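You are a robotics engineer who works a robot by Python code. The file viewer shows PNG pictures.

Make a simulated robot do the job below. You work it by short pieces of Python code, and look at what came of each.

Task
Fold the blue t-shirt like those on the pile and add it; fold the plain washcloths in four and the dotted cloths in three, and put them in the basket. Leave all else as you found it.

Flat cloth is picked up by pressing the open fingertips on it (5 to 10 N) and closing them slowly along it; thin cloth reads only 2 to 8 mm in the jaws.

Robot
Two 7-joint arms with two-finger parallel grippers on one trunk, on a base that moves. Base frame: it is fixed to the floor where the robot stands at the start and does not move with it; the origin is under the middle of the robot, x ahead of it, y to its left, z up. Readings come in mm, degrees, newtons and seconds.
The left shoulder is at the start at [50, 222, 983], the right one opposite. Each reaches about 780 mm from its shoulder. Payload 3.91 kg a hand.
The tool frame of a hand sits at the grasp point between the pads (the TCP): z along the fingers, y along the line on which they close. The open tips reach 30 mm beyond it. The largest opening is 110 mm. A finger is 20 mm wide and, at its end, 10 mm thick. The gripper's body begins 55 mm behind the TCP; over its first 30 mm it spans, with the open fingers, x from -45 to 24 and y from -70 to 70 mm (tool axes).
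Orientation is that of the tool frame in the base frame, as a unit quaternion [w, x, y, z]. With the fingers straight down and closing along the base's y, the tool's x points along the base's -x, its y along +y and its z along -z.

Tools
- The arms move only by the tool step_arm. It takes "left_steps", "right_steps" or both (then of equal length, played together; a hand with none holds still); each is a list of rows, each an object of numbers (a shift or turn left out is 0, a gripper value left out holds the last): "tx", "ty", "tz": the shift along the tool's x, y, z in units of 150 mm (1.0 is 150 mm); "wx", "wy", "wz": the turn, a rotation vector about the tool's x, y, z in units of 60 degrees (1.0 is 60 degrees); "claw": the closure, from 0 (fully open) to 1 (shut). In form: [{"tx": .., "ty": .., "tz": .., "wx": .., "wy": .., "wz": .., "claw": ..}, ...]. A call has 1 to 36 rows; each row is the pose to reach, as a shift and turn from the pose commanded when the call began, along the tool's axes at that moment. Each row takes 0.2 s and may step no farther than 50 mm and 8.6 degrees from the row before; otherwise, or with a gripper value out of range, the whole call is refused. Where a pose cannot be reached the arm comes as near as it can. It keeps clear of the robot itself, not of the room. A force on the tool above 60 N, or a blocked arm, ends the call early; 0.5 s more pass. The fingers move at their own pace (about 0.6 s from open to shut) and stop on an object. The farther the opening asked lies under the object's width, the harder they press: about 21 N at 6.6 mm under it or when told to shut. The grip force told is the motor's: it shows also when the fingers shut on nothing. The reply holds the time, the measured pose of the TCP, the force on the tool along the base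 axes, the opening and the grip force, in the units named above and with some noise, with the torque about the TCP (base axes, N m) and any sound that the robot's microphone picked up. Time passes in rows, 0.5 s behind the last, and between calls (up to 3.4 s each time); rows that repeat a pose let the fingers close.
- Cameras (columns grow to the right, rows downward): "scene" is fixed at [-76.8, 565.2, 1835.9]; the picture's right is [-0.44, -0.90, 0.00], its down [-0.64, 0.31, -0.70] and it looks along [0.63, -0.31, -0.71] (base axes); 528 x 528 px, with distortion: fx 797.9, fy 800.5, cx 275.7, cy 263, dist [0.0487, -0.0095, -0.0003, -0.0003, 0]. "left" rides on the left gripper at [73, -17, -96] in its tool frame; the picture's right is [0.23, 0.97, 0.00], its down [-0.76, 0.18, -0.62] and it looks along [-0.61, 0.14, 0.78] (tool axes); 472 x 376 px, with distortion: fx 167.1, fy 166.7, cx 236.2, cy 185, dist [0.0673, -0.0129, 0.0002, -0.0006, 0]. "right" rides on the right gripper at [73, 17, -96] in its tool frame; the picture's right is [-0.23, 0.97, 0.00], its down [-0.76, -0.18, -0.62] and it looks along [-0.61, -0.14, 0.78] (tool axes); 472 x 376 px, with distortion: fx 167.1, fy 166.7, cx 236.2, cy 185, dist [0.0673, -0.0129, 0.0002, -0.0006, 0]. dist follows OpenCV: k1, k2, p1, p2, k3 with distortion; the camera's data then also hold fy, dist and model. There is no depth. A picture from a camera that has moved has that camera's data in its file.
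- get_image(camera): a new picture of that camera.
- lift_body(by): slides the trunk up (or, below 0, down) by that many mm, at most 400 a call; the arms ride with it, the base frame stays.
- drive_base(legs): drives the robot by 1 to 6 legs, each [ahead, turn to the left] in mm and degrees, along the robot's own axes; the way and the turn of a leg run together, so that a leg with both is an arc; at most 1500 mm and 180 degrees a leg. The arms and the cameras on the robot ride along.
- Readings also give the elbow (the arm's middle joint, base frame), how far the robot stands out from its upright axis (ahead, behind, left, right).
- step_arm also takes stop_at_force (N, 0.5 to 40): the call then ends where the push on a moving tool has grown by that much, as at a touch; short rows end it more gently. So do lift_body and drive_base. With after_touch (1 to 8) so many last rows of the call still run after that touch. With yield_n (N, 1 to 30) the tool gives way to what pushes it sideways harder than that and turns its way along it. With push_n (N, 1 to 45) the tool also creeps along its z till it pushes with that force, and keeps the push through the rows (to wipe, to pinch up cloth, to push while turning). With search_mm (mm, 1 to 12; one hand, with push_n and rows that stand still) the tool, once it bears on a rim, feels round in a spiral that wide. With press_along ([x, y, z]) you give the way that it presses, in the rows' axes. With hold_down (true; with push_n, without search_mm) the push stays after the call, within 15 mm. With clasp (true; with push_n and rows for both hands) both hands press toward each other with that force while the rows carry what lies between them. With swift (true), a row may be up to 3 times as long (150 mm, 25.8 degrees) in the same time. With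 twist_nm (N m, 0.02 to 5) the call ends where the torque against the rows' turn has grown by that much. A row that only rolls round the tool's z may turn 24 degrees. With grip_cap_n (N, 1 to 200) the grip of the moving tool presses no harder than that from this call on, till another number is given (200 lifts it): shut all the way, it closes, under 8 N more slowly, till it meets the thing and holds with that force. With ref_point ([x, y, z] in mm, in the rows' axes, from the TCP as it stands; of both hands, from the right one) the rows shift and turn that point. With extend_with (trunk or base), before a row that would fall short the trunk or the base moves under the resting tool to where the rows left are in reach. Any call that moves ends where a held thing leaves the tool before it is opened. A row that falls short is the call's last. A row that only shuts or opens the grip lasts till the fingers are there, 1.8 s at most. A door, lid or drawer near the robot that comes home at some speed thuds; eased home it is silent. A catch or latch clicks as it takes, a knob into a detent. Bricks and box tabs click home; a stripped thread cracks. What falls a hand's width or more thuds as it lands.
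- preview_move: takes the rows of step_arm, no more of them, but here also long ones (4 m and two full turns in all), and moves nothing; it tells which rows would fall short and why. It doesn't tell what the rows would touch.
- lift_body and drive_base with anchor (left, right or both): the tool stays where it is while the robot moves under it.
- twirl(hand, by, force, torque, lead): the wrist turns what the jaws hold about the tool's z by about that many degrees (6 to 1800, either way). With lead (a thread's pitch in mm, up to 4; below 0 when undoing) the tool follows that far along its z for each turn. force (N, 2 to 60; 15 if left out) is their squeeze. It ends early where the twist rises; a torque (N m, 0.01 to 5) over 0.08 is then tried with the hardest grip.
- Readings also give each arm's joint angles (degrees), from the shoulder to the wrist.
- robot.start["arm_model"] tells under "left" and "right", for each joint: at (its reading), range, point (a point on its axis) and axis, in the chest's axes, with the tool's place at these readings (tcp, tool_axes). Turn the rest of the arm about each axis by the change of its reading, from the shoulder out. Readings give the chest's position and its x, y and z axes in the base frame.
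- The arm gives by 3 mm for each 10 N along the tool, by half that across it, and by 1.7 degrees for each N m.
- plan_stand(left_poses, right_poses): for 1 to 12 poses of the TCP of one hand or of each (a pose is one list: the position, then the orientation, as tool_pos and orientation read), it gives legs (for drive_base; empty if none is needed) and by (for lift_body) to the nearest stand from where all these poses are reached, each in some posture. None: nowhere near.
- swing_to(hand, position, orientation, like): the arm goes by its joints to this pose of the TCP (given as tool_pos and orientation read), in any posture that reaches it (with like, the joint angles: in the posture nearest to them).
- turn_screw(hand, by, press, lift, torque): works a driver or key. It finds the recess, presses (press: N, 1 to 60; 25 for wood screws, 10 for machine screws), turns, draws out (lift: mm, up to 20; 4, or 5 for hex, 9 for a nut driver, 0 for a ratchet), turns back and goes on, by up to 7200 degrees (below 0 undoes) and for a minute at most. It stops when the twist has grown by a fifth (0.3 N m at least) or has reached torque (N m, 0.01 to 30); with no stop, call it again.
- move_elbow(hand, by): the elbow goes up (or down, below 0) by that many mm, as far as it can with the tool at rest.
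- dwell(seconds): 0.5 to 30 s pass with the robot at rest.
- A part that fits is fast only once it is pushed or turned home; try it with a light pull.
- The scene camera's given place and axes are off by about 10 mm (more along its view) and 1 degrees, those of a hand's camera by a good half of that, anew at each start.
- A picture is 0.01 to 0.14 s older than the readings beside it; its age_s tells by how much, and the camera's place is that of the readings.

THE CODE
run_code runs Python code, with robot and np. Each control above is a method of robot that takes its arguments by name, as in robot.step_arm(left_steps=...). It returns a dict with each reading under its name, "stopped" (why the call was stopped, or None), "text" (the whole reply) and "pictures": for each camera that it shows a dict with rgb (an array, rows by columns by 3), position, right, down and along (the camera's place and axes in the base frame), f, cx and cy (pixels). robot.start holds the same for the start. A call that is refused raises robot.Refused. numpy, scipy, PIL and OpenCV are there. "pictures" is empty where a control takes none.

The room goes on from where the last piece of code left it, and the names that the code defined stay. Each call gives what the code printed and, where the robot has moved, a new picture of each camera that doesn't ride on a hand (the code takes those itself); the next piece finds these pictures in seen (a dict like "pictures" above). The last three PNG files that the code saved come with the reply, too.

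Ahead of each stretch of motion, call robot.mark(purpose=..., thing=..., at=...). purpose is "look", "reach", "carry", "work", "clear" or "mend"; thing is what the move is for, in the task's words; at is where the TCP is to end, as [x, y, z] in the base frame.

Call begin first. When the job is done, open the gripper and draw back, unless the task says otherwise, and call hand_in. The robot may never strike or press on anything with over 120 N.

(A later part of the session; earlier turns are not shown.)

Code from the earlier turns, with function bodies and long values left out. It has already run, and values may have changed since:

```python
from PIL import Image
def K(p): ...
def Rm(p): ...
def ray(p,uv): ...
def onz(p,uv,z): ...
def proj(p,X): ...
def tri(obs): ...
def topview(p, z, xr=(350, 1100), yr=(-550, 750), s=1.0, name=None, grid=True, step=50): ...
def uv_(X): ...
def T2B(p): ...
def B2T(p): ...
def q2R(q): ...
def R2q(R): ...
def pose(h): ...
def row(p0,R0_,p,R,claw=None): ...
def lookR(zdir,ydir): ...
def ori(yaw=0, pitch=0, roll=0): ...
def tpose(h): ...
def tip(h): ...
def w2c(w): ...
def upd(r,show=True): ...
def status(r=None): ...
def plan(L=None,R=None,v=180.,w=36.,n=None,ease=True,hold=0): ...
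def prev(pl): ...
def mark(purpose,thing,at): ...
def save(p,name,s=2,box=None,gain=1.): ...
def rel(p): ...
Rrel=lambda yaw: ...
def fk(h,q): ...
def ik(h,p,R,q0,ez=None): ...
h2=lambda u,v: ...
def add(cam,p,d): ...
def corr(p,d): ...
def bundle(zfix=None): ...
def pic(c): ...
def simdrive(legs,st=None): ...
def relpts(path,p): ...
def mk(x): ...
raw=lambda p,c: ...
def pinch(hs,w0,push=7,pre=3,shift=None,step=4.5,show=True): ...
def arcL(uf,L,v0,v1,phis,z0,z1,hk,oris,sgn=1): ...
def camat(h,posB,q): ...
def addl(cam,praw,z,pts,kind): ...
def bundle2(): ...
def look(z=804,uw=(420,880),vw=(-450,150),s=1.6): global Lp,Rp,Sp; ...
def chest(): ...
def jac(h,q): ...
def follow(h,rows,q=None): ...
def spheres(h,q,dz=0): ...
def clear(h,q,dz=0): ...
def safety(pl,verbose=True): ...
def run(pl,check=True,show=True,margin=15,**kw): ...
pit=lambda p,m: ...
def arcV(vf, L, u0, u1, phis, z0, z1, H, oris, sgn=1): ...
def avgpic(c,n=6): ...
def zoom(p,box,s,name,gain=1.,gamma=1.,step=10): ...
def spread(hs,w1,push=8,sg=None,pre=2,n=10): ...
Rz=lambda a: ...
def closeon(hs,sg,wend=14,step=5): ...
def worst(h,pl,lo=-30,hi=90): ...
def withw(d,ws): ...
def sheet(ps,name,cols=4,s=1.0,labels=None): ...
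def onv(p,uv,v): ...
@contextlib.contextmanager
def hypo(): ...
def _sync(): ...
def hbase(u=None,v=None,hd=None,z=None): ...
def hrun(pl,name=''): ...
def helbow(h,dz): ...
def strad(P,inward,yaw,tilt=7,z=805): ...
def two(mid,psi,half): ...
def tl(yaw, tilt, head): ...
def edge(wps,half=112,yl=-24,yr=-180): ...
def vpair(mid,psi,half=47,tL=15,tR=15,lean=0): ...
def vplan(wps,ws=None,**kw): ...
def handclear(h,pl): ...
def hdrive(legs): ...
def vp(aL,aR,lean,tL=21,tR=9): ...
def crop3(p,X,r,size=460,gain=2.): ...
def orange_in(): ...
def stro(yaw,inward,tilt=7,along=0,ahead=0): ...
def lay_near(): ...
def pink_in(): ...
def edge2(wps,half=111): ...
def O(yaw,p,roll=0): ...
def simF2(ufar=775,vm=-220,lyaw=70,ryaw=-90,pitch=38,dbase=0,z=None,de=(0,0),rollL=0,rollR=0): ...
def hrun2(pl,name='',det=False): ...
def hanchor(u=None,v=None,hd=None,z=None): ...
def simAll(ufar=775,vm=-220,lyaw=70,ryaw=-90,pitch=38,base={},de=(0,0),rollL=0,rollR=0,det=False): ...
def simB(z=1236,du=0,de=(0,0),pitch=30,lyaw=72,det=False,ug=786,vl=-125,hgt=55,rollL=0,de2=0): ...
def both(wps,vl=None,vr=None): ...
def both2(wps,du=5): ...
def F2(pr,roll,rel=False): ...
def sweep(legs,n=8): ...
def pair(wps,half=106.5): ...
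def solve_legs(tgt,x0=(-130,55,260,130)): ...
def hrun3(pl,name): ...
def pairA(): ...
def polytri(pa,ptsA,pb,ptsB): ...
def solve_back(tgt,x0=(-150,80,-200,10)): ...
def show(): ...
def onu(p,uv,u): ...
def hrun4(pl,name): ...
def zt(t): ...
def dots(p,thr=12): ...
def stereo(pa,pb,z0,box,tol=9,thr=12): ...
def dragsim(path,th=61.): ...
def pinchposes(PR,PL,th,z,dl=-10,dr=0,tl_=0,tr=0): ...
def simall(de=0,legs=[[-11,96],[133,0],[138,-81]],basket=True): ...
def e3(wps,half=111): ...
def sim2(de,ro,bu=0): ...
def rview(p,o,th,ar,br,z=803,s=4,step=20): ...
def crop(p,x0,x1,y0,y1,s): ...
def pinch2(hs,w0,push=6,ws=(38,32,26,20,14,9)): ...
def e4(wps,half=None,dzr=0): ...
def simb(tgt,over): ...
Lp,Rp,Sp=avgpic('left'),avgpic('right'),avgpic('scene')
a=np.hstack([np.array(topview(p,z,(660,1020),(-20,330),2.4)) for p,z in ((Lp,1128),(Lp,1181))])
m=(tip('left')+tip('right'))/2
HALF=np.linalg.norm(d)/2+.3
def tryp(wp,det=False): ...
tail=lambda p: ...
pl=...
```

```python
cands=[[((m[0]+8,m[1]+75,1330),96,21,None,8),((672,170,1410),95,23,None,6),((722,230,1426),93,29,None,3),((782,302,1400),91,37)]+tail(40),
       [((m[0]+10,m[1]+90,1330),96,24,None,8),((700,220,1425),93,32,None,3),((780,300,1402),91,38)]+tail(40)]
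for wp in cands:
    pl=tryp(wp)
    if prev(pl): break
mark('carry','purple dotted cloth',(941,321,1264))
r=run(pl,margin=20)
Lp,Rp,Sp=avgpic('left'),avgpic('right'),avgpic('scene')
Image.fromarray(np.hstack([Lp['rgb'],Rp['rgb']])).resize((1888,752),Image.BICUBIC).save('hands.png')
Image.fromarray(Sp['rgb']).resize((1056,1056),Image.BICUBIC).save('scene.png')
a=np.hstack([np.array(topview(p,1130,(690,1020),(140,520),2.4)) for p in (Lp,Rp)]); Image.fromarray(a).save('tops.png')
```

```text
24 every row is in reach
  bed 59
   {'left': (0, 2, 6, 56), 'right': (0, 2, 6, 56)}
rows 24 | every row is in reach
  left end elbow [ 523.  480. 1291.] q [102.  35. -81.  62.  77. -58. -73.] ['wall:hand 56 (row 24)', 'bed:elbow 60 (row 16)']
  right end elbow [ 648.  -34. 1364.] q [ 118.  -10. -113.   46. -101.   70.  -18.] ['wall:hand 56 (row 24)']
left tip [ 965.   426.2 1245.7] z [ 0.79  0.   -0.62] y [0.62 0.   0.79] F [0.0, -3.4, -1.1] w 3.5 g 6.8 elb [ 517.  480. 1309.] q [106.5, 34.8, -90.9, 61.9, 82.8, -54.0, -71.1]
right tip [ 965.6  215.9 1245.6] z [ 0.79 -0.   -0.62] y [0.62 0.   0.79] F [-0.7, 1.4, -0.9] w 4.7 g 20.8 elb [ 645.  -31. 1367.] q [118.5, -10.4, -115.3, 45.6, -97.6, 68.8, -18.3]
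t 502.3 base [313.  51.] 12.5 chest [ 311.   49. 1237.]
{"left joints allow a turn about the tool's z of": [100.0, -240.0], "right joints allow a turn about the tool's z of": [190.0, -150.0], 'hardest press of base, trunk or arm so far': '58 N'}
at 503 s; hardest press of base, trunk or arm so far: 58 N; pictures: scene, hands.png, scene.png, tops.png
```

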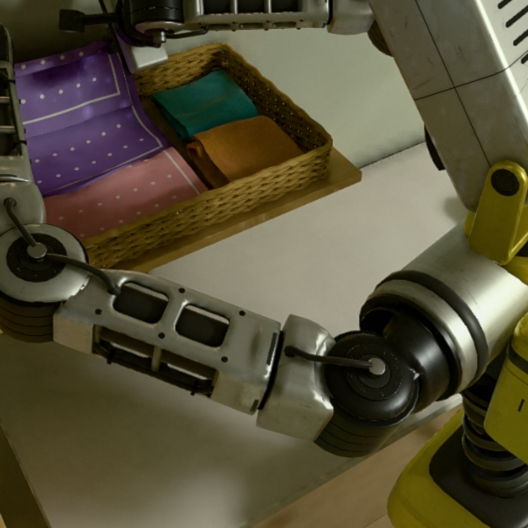

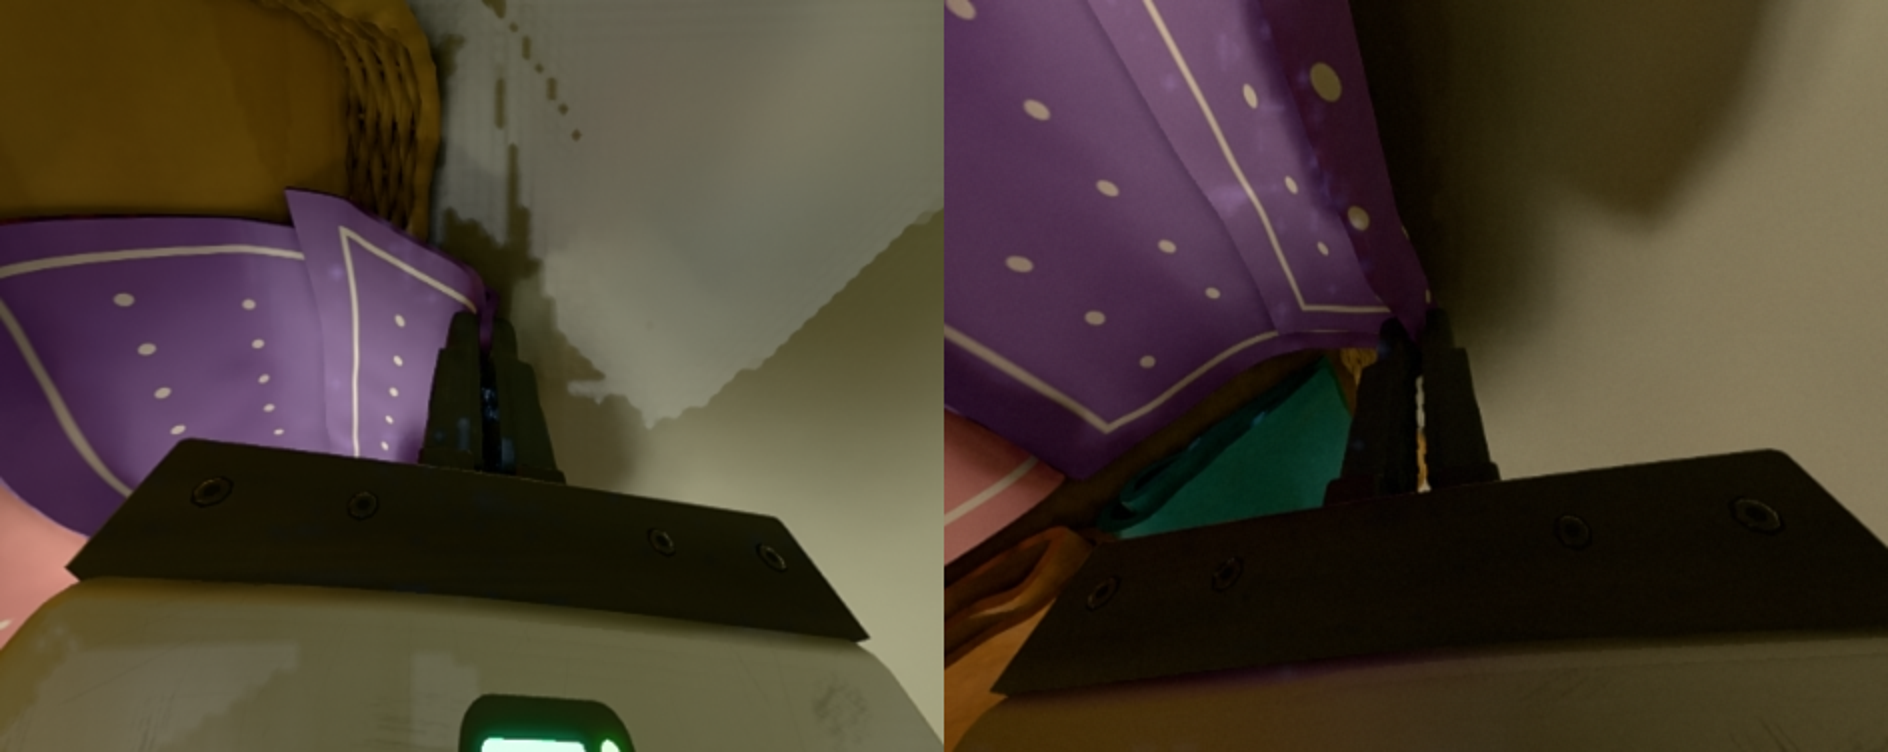

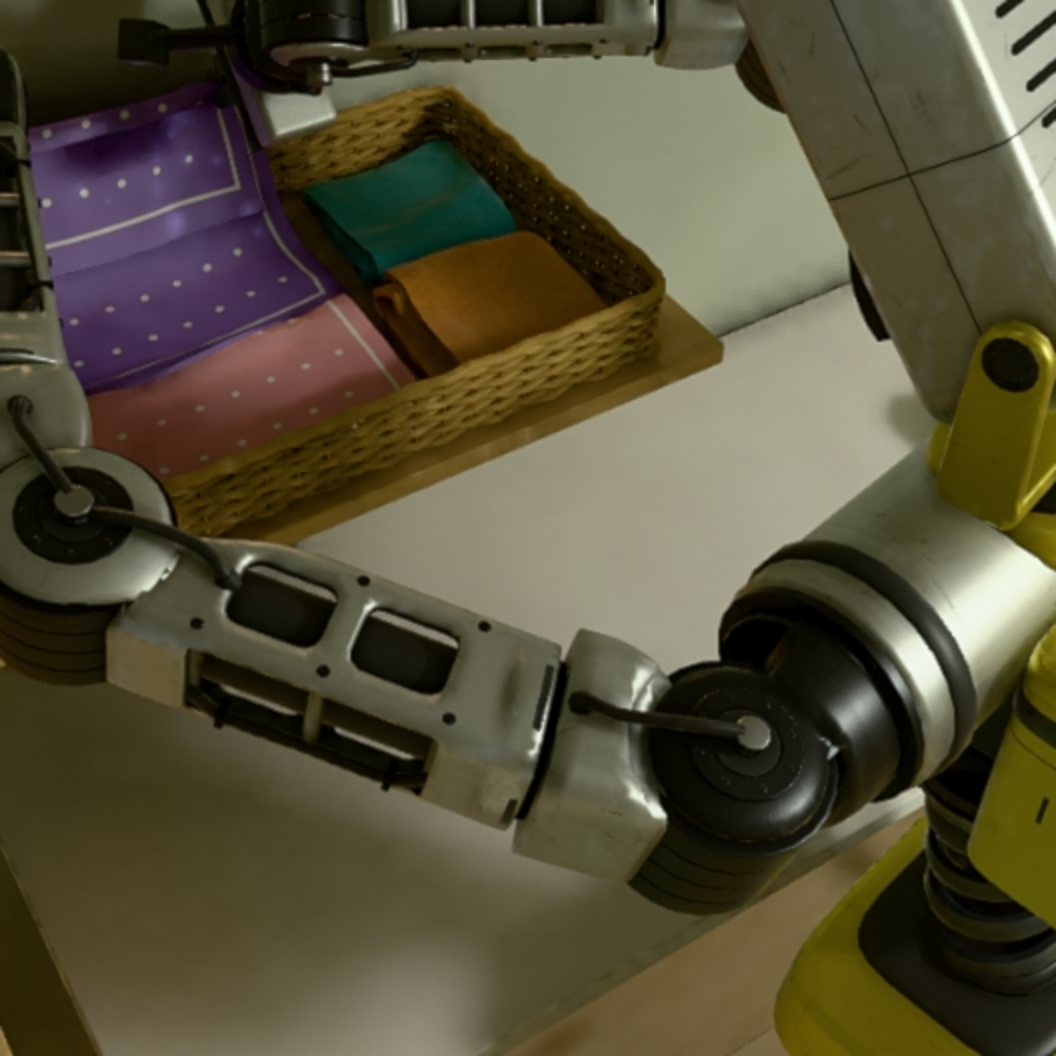

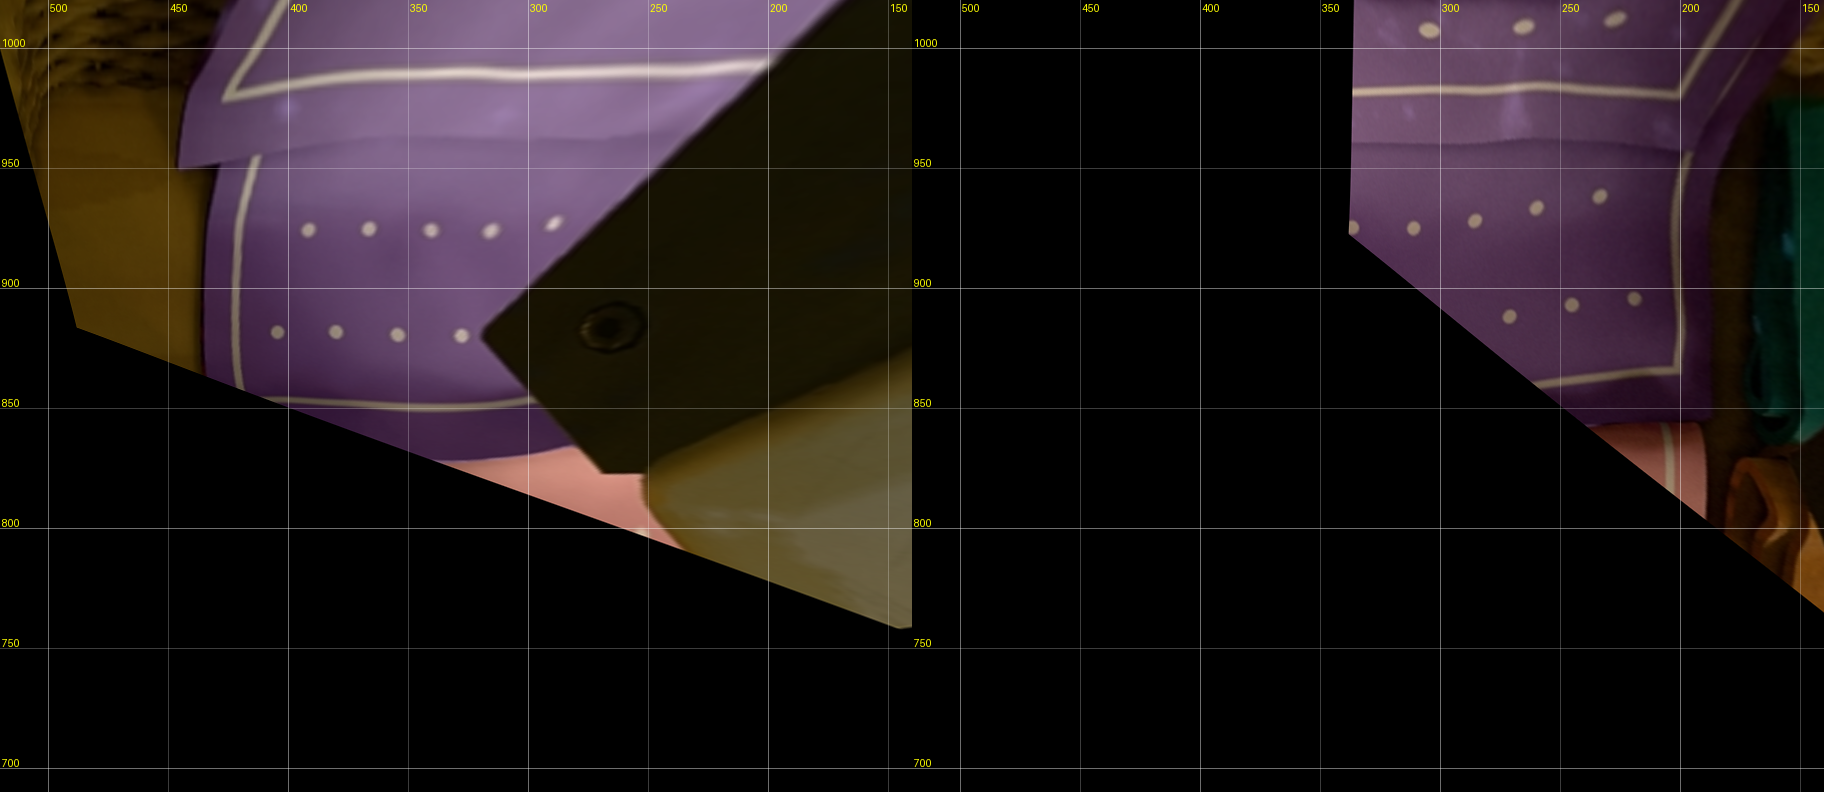

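```python
W_=[(970,1232,53,0),(967,1214,53,0),(952,1192,52,1),(922,1171,49,3),(893,1162,46,5),(872,1160,45,6)]
pl=plan(L=[((u-d,319+HALF,z),O(-90,p),None) for u,z,p,d in W_],R=[((u+d,319-HALF,z),O(-90,p),None) for u,z,p,d in W_],v=80,w=25)
prev(pl); handclear('left',pl); handclear('right',pl)
mark('work','purple dotted cloth',(851,319,1181))
r=run(pl,margin=15)
def blook(z=1133):
    global Lp,Rp,Sp
    Lp,Rp,Sp=avgpic('left'),avgpic('right'),avgpic('scene')
    Image.fromarray(np.hstack([Lp['rgb'],Rp['rgb']])).resize((1888,752),Image.BICUBIC).save('hands.png')
    Image.fromarray(crop(Sp,0,260,20,280,4)).save('scene.png')
    a=np.hstack([np.array(topview(p,z,(690,1020),(140,520),2.4)) for p in (Lp,Rp)]); Image.fromarray(a).save('tops.png')
blook()
```

```text
rows 11 | every row is in reach
   left hand to basket {'front': (42, 11), 'far': (31, 3), 'left': (32, 9)}
   right hand to basket {'front': (52, 11), 'far': (30, 4)}
  left end elbow [ 447.  538. 1284.] q [105.  53. -96.  93.  76. -56. -57.] ['shelf:hand 56 (row 10)', 'basketfront:hand 24 (row 11)', 'wall:hand 53 (row 2)', 'bed:elbow 20 (row 11)']
  right end elbow [ 651.  -59. 1378.] q [ 120.   -5. -116.   74.  -98.   71.    3.] ['shelf:hand 56 (row 10)', 'basketfront:hand 36 (row 11)', 'wall:hand 53 (row 2)']
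left tip [ 865.3  424.2 1160.6] z [ 0.7  -0.   -0.71] y [ 0.71 -0.    0.7 ] F [0.0, -1.1, -1.1] w 3.5 g 7.0 elb [ 447.  539. 1284.] q [105.0, 53.0, -95.7, 92.8, 76.7, -56.5, -57.1]
right tip [ 877.7  214.  1160.3] z [ 0.71  0.   -0.7 ] y [ 0.7  -0.    0.71] F [1.1, 2.2, 0.3] w 4.8 g 20.7 elb [ 652.  -60. 1378.] q [120.3, -4.6, -115.8, 74.1, -99.1, 71.6, 3.4]
t 505.4 base [314.  51.] 12.5 chest [ 311.   49. 1236.]
{"left joints allow a turn about the tool's z of": [110.0, -230.0], "right joints allow a turn about the tool's z of": [170.0, -170.0], 'hardest press of base, trunk or arm so far': '58 N'}
at 505 s; hardest press of base, trunk or arm so far: 58 N; pictures: scene, hands.png, scene.png, tops.png
```

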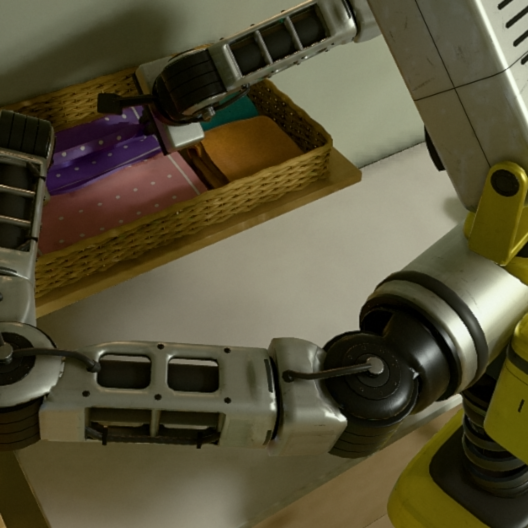

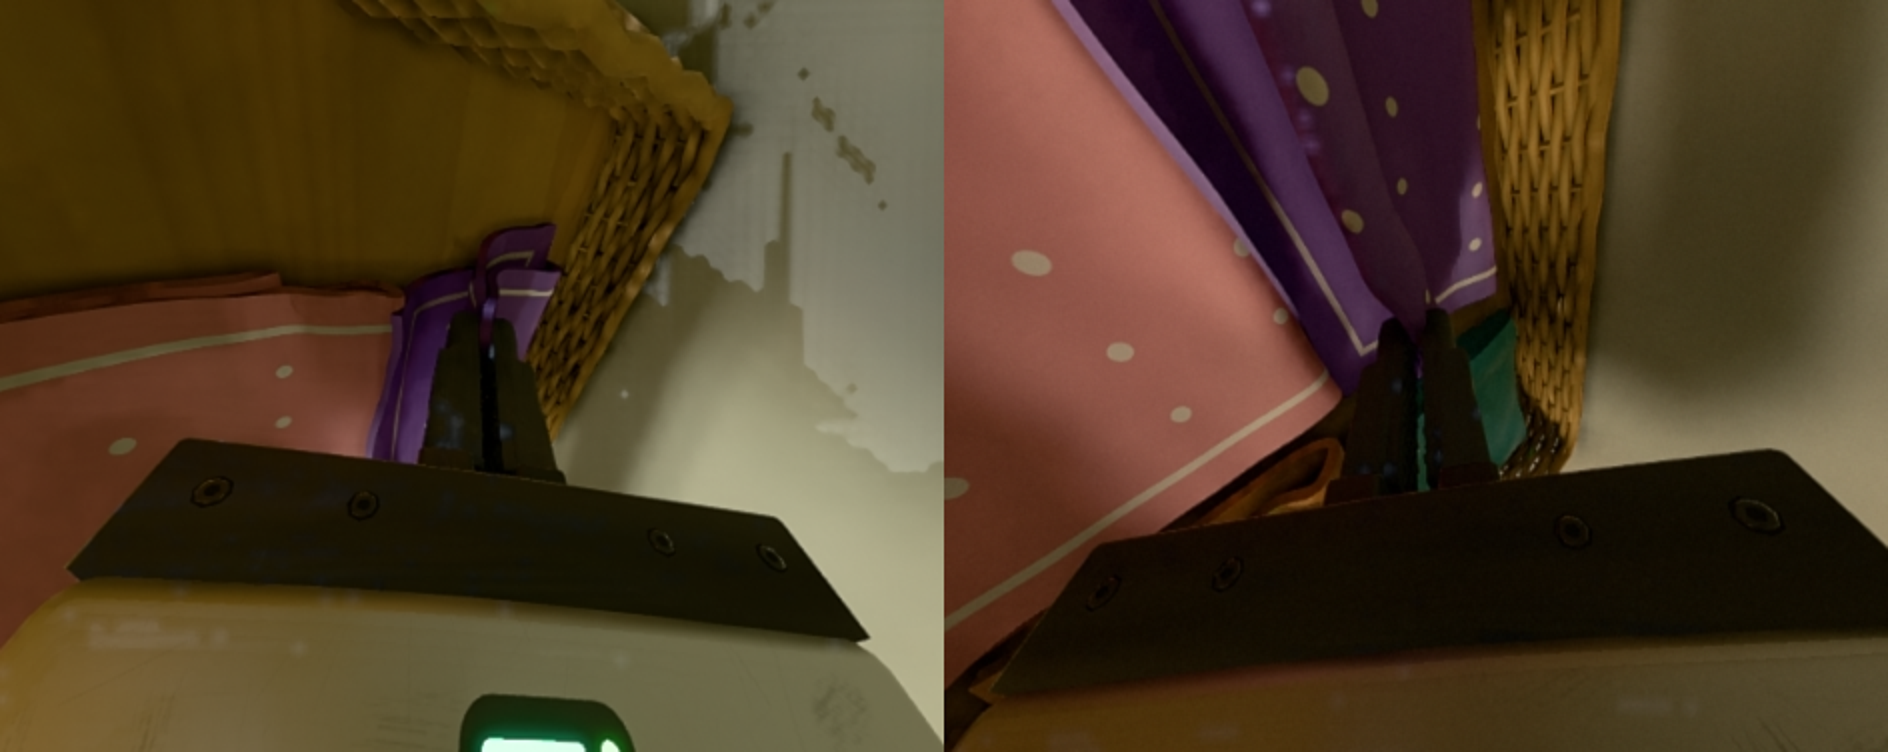

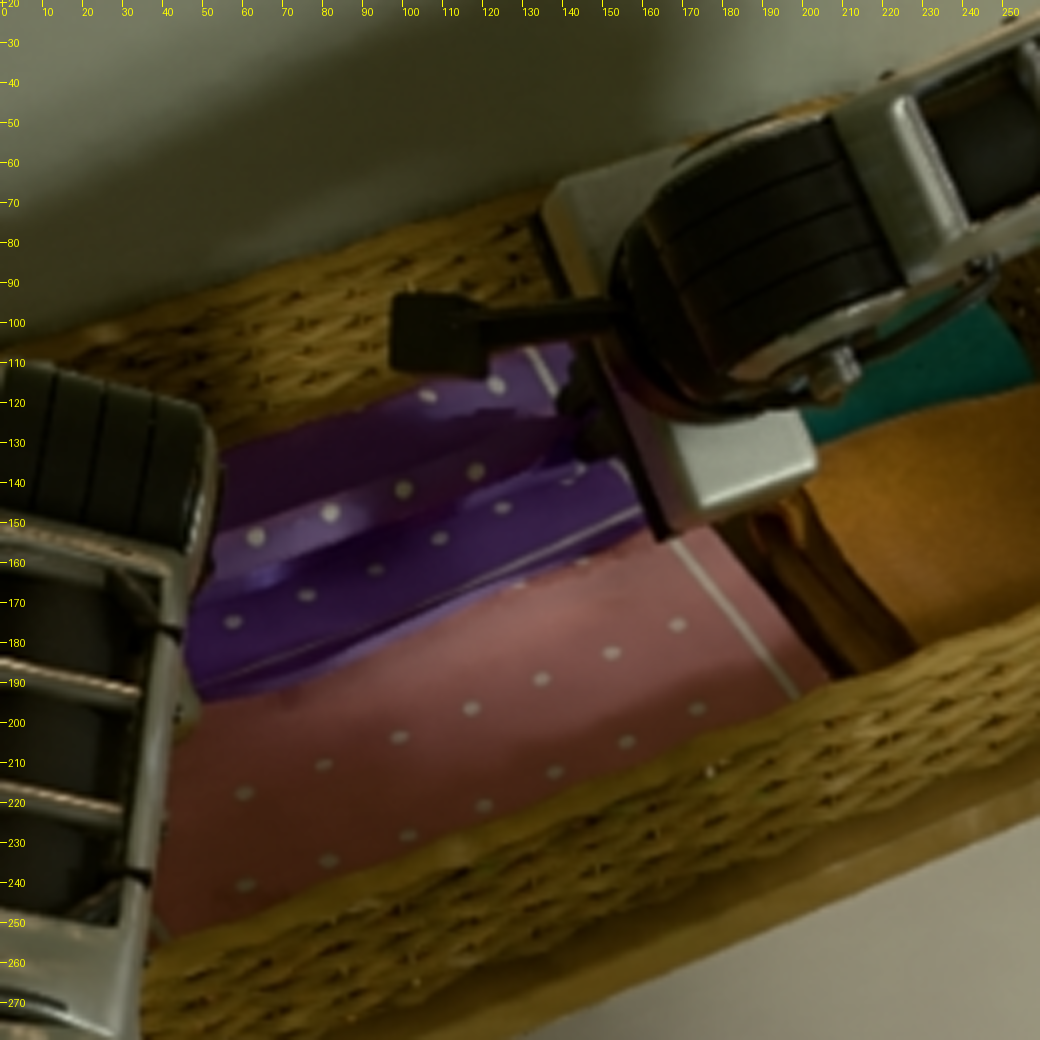

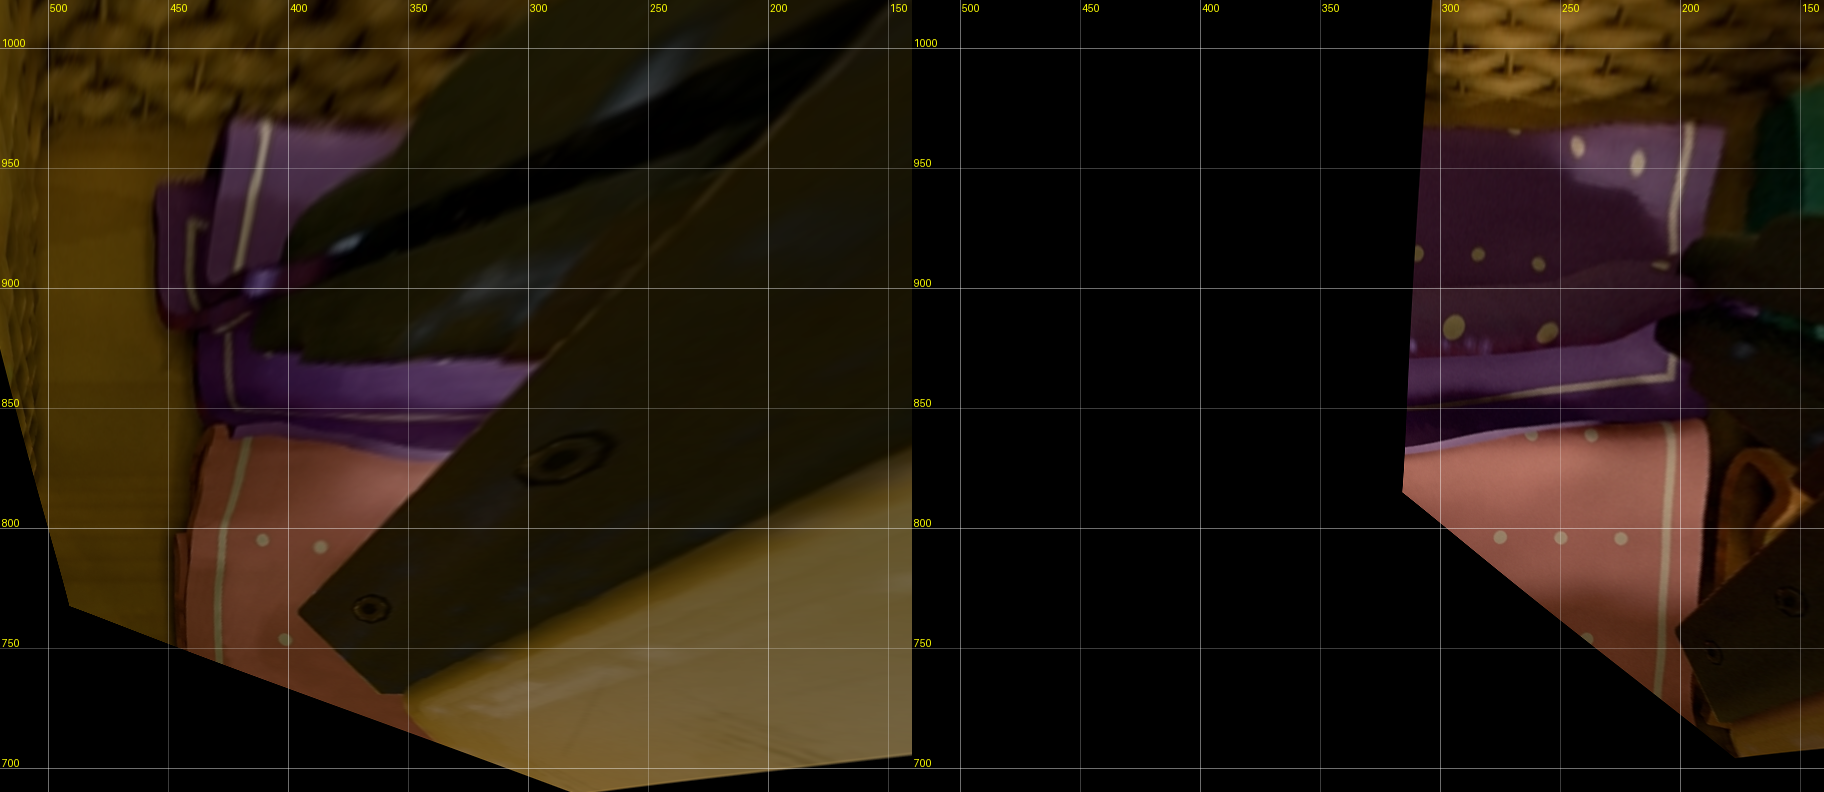

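```python
tL,tR=tip('left'),tip('right')
W_=[(-4,1,44,26),(-28,4,37,30),(-42,25,30,34),(-40,75,25,40)]
pl=plan(L=[(tL+[du,-0.1*dz,dz],O(-90,p),w) for du,dz,p,w in W_],R=[(tR+[du,-0.1*dz,dz],O(-90,p),w) for du,dz,p,w in W_],v=80,w=25)
for k in pl: pl[k]=[dict(tx=0,claw=float(w2c(24)))]+[dict(x,claw=min(x['claw'],float(w2c(24)))) for x in pl[k]]
prev(pl); handclear('left',pl); handclear('right',pl)
mark('clear','purple dotted cloth',(818,311,1262))
r=run(pl,margin=15)
blook()
```

```text
rows 10 | every row is in reach
   left hand to basket {'front': (35, 4), 'left': (33, 1)}
   right hand to basket {'front': (44, 4)}
  left end elbow [ 475.  504. 1338.] q [116.  43. -93.  76.  96. -86. -68.] ['shelf:hand 58 (row 1)', 'basketfront:hand 19 (row 4)', 'bed:elbow 20 (row 1)']
  right end elbow [ 642.  -60. 1394.] q [ 123.   -5. -103.   57.  -78.   88.  -19.] ['shelf:hand 56 (row 1)', 'basketfront:hand 27 (row 4)']
left tip [ 825.4  416.9 1235.3] z [ 0.42 -0.   -0.91] y [ 0.91 -0.01  0.42] F [-0.8, 0.5, 0.4] w 40.4 g 0.0 elb [ 475.  506. 1336.] q [115.8, 42.8, -92.5, 76.1, 95.9, -85.6, -68.7]
right tip [ 837.8  206.3 1235.2] z [ 0.42 -0.   -0.91] y [0.91 0.   0.42] F [-0.6, 1.4, -0.5] w 39.8 g 0.0 elb [ 643.  -59. 1393.] q [123.0, -4.8, -102.7, 56.7, -78.1, 88.3, -18.8]
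t 508.1 base [314.  51.] 12.5 chest [ 311.   49. 1236.]
{"left joints allow a turn about the tool's z of": [100.0, -240.0], "right joints allow a turn about the tool's z of": [190.0, -150.0], 'hardest press of base, trunk or arm so far': '58 N'}
at 508 s; hardest press of base, trunk or arm so far: 58 N; pictures: scene, hands.png, scene.png, tops.png
```

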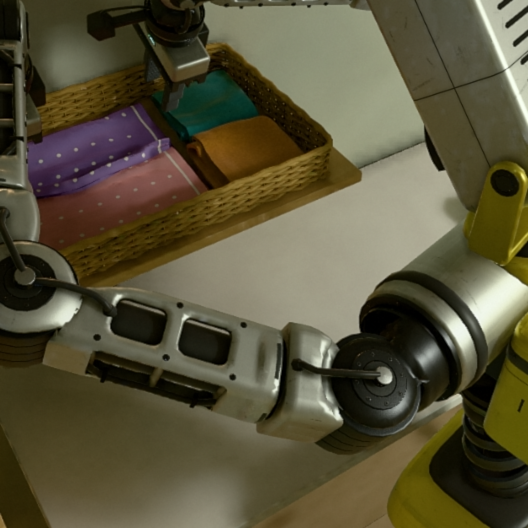

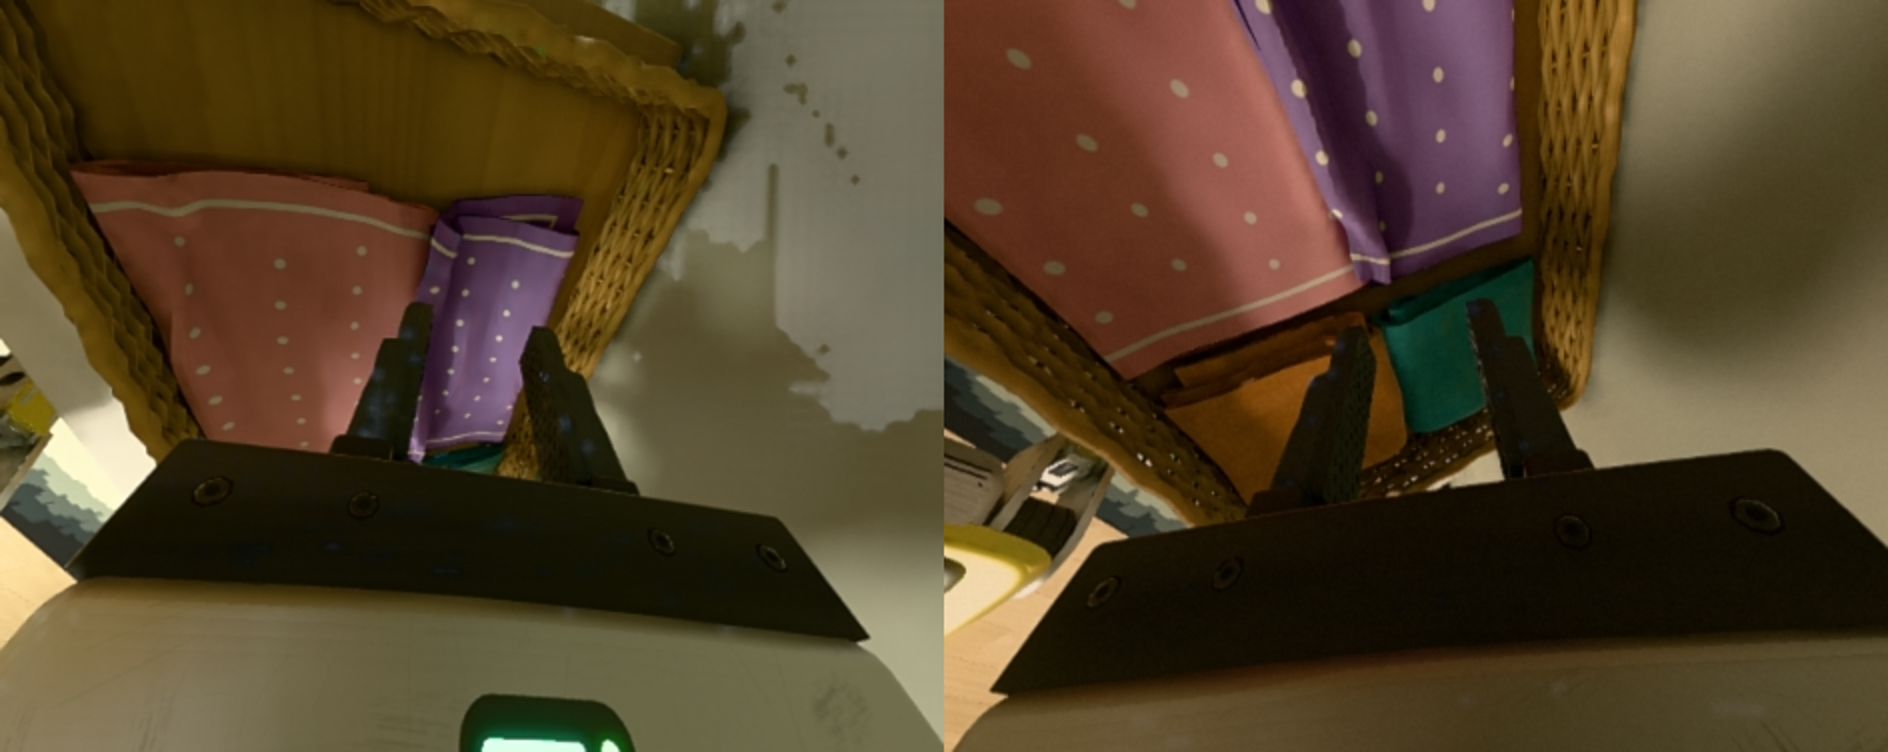

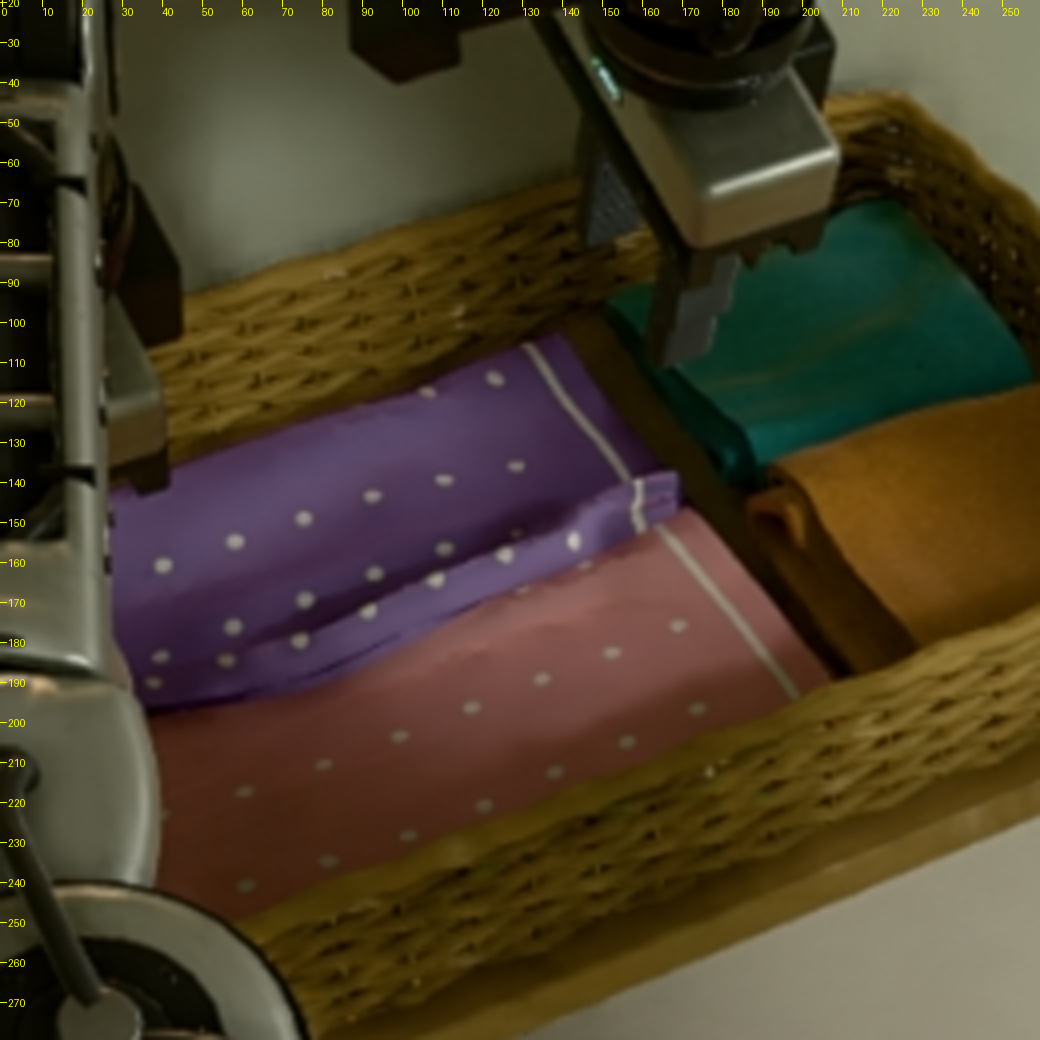

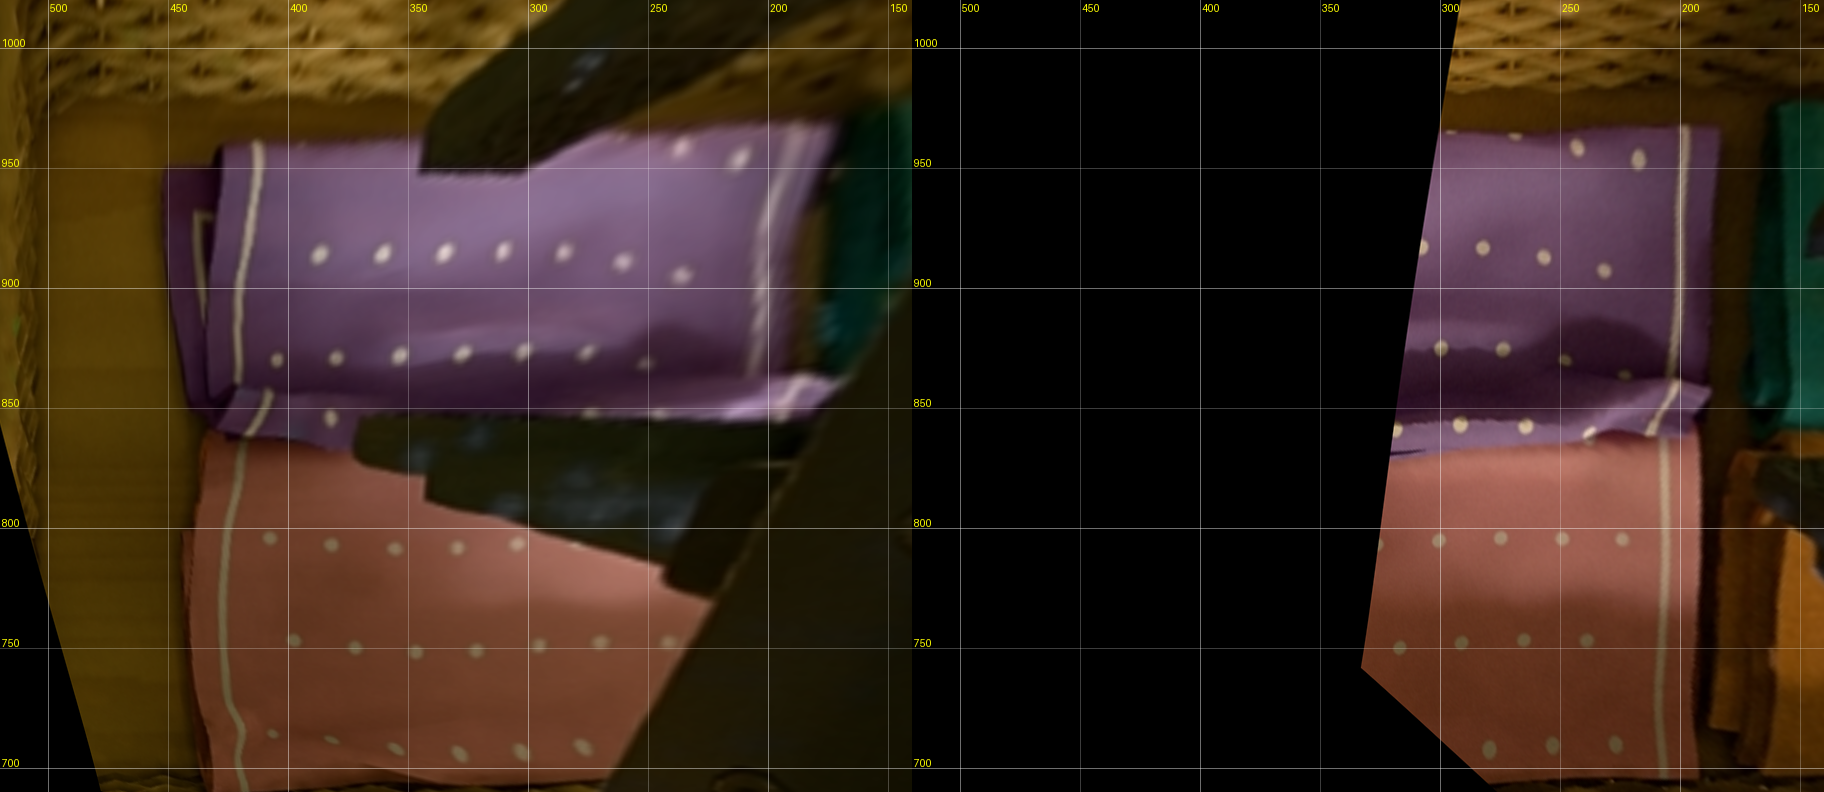

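```python
Lp,Rp,Sp=avgpic('left',10),avgpic('right',10),avgpic('scene',10)
def bright(a,g=0.7): return (255*(a/255.)**g).astype(np.uint8)
Image.fromarray(bright(np.hstack([crop(Lp,195,300,85,175,9),crop(Rp,150,255,60,150,9)]))).save('zoom.png')
Image.fromarray(bright(crop(Sp,20,190,95,210,10))).save('scene.png')
```

```text
at 508 s; hardest press of base, trunk or arm so far: 58 N; pictures: zoom.png, scene.png
```

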